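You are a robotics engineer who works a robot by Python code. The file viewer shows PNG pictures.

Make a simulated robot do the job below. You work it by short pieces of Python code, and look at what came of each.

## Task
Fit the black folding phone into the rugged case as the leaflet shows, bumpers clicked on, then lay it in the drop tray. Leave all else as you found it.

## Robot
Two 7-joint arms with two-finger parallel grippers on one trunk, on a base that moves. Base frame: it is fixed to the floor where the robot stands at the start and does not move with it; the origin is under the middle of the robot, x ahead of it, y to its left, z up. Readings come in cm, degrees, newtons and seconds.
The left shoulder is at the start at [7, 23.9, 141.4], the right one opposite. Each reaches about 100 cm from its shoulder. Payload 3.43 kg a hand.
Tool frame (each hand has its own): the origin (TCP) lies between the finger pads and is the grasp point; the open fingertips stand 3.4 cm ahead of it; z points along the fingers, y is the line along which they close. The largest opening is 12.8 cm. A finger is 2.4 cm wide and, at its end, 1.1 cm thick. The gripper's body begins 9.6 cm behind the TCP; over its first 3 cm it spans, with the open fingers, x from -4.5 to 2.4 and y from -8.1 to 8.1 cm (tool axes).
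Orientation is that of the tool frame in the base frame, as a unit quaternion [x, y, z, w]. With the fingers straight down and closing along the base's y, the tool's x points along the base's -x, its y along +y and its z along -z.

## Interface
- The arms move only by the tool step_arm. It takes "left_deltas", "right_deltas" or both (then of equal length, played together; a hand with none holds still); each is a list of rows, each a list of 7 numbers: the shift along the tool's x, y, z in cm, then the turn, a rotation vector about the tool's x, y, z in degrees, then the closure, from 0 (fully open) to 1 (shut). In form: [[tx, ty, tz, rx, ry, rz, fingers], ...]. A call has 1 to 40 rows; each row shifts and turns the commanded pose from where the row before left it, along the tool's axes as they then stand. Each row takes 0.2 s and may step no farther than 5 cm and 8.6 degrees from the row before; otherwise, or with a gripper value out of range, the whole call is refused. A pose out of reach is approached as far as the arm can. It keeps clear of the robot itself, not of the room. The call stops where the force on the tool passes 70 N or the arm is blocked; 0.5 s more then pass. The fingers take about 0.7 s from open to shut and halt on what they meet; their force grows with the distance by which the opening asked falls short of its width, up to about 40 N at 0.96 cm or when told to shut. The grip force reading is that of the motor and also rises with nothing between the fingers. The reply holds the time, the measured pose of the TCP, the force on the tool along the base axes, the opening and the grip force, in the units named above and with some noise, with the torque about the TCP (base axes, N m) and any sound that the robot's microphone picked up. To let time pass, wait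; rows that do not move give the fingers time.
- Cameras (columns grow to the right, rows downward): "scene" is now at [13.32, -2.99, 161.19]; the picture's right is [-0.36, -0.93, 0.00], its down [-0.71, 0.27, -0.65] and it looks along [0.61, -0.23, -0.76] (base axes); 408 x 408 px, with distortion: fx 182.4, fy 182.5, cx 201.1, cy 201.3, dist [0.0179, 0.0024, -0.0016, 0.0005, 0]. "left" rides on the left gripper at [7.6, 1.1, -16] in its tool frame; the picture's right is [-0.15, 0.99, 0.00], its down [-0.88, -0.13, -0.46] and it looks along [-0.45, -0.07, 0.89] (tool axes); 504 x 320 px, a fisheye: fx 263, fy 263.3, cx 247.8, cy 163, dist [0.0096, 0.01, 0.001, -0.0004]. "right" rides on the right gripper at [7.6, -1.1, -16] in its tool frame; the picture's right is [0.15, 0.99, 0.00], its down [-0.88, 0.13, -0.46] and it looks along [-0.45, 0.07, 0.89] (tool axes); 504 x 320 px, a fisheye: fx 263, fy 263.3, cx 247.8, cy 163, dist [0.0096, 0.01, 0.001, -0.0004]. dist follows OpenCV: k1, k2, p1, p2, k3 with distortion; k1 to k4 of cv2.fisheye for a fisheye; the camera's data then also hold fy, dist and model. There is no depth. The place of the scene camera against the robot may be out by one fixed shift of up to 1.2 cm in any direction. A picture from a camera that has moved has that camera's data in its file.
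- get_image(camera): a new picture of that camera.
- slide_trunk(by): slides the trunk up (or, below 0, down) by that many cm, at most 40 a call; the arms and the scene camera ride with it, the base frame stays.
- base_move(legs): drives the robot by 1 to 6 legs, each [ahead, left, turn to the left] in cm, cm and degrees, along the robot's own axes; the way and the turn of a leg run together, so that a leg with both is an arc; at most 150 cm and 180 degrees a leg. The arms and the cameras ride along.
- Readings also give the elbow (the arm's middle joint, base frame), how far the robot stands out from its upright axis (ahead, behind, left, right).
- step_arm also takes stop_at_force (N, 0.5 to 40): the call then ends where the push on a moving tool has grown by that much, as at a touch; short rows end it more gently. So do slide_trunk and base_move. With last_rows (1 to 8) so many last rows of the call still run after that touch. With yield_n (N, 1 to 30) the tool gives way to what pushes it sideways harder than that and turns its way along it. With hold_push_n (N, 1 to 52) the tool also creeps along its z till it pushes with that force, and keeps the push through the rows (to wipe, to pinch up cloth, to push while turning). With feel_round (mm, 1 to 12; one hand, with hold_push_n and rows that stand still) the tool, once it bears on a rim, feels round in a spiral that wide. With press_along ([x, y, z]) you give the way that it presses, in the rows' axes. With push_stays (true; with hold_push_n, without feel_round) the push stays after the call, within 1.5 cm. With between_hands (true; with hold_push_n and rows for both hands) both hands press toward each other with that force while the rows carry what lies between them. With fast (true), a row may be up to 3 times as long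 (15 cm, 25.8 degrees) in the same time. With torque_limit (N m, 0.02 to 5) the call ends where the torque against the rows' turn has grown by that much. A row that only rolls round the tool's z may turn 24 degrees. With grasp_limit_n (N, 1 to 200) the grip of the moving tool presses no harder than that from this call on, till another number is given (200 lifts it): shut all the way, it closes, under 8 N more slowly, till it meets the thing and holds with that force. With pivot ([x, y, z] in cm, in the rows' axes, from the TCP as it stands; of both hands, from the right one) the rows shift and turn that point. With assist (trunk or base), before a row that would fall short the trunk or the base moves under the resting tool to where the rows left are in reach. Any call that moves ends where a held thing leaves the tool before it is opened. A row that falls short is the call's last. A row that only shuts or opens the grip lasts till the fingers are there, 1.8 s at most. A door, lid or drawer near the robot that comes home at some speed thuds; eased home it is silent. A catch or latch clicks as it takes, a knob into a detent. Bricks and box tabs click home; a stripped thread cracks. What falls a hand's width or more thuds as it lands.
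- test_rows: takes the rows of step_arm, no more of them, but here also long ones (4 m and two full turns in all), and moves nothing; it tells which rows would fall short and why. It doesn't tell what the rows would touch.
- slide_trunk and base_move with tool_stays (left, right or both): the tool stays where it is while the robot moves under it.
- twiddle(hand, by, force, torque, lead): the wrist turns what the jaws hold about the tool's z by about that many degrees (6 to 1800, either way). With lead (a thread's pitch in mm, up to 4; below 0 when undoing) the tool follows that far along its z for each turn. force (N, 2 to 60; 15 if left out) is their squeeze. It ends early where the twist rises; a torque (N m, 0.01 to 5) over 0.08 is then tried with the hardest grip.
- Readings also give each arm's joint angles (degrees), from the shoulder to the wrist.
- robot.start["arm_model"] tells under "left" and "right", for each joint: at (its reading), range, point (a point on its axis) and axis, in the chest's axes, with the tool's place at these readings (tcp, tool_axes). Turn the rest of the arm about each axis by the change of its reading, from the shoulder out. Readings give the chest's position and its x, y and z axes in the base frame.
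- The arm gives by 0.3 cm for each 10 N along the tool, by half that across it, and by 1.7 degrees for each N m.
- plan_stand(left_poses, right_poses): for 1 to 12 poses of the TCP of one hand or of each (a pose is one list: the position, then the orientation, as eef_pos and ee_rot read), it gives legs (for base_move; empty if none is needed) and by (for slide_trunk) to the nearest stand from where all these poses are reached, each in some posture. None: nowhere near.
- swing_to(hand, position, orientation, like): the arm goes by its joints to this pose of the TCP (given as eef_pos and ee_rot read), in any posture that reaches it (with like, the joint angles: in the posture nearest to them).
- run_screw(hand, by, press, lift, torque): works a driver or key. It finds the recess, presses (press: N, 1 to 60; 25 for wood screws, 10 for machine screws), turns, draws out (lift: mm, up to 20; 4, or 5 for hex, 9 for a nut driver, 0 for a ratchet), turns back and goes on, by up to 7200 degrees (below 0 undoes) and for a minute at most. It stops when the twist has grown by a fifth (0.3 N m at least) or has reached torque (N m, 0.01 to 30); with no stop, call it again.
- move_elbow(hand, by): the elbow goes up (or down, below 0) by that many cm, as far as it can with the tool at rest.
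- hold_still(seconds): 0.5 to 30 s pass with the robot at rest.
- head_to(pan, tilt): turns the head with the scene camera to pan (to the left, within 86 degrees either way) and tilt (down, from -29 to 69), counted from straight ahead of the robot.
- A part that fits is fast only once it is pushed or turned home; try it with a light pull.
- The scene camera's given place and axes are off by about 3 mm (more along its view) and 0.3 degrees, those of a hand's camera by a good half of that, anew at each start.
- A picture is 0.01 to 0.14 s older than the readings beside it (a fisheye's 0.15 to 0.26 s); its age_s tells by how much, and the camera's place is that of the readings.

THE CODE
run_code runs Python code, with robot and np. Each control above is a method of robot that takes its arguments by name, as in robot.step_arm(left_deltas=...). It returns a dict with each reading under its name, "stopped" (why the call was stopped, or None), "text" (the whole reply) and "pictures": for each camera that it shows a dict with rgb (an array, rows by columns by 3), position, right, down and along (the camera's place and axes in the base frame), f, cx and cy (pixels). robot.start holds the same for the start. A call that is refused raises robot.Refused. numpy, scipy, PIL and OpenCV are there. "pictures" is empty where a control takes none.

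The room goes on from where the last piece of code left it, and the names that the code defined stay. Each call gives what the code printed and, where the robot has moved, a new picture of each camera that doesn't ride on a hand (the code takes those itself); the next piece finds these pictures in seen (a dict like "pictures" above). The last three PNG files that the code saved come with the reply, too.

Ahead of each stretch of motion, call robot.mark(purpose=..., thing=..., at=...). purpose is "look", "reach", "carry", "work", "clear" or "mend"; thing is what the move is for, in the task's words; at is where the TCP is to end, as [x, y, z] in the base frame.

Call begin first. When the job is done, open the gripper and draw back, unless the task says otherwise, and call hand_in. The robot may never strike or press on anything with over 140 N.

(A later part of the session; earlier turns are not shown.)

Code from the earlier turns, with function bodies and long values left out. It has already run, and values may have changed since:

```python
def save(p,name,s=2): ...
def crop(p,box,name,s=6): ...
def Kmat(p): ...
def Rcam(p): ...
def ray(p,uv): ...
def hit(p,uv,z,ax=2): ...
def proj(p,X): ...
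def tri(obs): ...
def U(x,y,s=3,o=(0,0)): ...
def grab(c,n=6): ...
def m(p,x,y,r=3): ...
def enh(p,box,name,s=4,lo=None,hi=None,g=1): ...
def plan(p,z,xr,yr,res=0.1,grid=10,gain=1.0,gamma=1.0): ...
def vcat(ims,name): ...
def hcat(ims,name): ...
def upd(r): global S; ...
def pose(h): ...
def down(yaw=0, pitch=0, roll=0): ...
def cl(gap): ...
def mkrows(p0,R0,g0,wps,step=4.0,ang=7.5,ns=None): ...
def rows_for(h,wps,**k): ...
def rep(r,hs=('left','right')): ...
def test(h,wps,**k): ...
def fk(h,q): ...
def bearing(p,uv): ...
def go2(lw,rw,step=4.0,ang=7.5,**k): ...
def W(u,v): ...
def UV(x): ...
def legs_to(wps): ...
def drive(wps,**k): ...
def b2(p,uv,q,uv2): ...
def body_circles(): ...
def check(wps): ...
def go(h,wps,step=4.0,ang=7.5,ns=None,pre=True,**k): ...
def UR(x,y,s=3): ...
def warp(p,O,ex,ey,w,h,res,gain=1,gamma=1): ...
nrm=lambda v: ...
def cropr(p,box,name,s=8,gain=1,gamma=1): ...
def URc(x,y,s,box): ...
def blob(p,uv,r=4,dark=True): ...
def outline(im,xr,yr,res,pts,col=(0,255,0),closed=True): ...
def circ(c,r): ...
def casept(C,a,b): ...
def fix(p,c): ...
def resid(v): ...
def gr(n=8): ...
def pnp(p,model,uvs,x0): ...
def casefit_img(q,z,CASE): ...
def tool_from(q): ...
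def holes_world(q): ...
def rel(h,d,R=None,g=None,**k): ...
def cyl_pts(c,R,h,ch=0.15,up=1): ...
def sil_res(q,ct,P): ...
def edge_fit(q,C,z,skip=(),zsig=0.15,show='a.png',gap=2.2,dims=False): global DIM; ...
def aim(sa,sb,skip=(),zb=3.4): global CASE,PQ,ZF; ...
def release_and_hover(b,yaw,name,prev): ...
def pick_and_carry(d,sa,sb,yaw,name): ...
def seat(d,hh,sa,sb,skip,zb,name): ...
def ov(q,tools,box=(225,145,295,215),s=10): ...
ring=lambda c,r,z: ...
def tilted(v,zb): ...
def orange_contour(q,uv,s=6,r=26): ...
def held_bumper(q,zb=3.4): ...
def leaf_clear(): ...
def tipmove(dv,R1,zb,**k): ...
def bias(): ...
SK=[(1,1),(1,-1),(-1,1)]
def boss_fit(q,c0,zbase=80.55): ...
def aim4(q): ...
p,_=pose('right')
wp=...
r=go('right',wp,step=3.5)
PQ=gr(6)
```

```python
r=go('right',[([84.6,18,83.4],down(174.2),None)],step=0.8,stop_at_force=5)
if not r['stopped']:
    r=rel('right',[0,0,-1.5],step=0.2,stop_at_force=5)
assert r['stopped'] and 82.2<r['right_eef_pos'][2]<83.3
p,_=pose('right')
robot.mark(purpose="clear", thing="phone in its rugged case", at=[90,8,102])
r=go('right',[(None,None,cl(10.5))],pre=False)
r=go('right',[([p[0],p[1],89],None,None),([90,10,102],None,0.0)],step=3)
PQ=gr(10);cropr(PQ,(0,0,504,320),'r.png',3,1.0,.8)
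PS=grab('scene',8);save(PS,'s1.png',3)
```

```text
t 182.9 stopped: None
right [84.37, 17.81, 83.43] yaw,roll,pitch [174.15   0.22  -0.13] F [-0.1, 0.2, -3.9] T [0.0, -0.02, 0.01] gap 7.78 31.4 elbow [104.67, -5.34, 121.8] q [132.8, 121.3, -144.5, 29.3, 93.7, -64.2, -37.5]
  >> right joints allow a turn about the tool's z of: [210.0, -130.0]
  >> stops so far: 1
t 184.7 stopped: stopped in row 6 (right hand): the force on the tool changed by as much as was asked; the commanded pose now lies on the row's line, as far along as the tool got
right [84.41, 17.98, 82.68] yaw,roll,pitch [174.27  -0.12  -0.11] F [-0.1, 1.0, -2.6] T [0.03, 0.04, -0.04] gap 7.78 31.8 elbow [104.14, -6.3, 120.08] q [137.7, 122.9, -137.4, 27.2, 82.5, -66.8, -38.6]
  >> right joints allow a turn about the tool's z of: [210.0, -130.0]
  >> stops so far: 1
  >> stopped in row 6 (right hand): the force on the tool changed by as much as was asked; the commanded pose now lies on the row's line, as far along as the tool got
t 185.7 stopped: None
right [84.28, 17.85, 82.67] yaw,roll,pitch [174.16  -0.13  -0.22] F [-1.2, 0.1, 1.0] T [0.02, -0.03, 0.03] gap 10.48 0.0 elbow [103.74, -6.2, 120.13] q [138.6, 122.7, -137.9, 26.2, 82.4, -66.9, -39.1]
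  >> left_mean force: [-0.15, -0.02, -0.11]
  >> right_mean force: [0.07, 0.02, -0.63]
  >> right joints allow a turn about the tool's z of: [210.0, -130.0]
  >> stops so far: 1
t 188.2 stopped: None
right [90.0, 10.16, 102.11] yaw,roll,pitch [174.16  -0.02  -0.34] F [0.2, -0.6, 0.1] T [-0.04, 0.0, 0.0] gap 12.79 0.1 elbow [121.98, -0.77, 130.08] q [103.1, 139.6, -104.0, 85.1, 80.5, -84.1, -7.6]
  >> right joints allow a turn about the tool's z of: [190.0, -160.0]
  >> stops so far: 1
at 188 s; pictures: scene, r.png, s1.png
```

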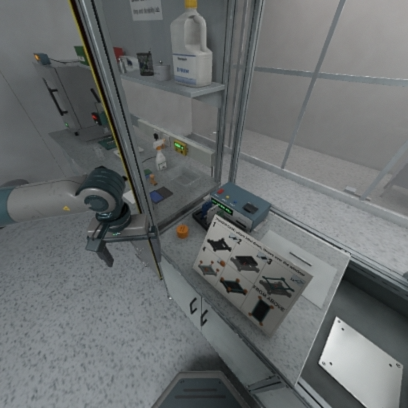

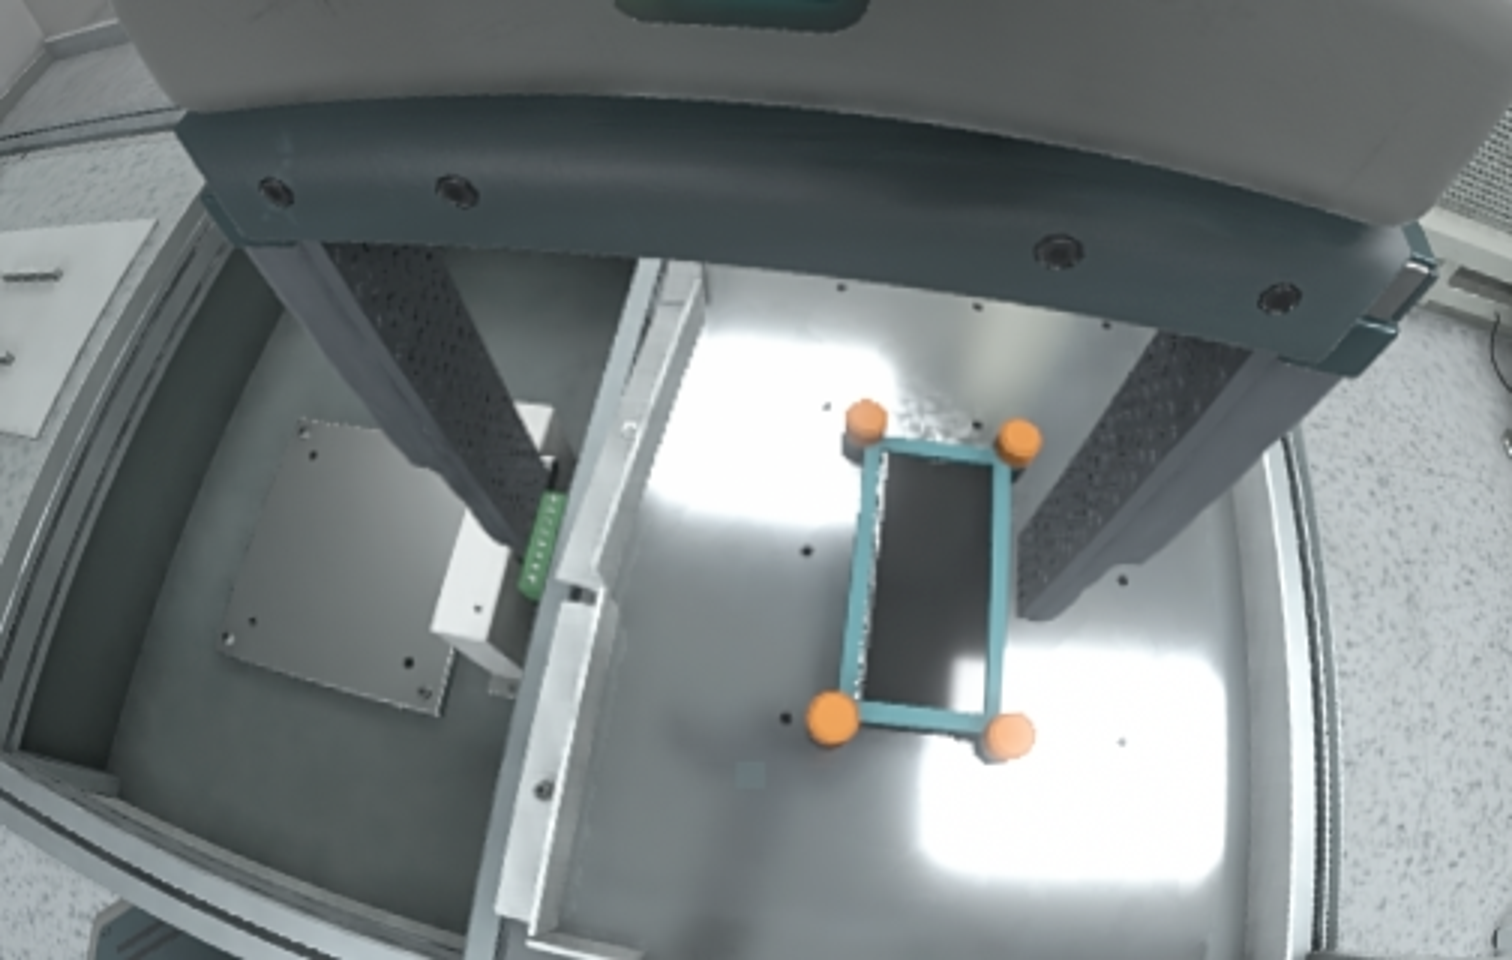

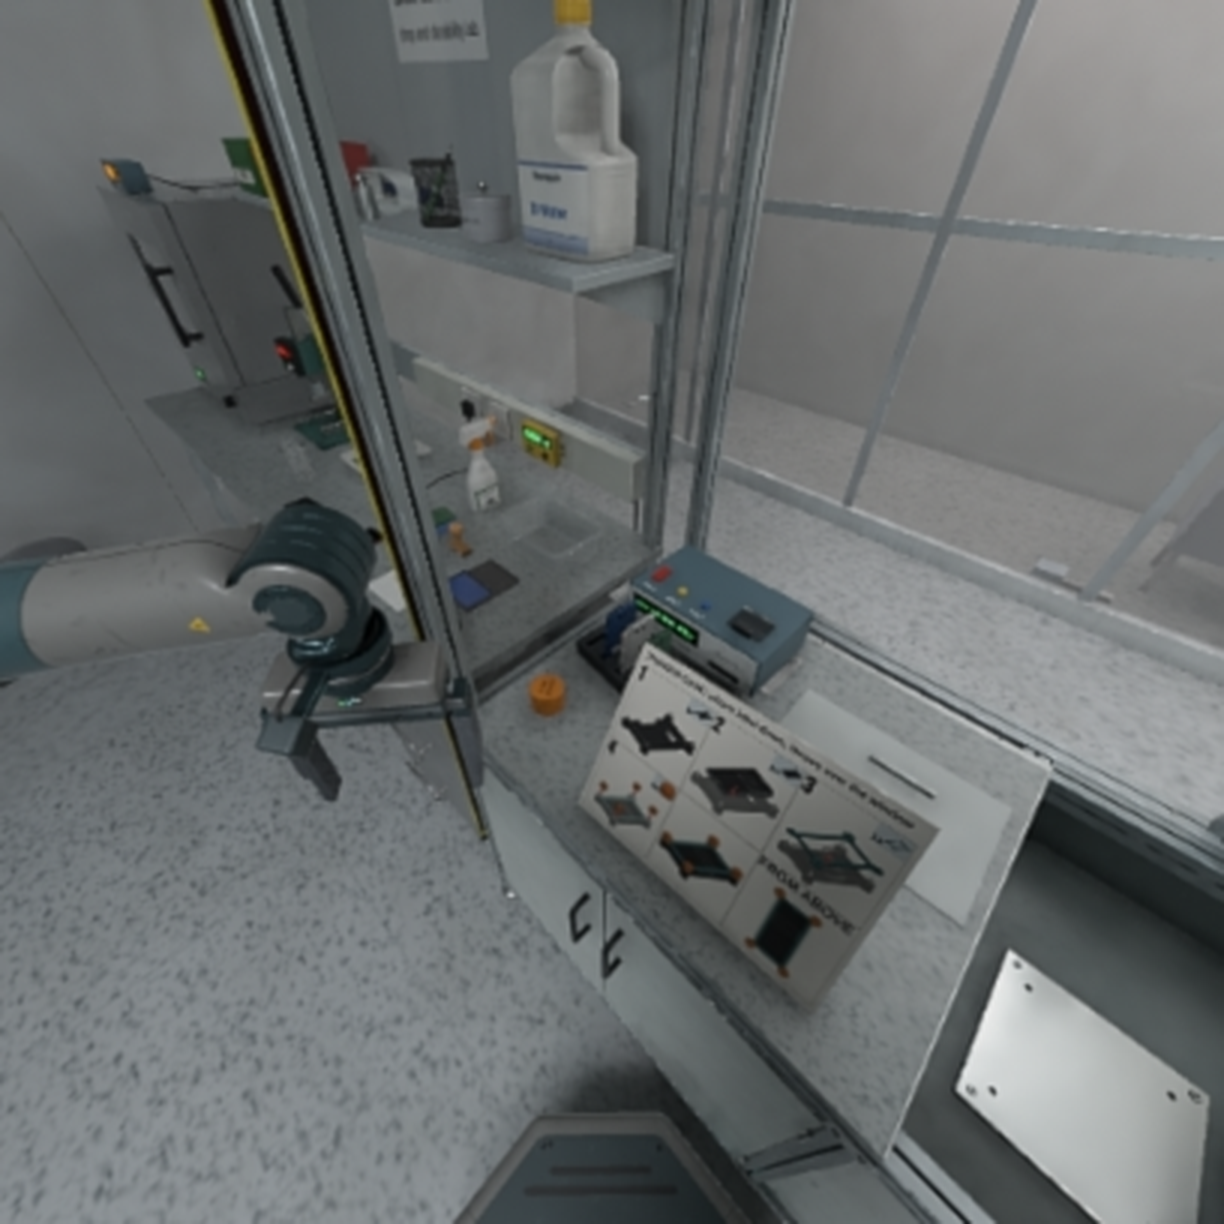

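Request:
hand_in()

```text
Handed in.
```

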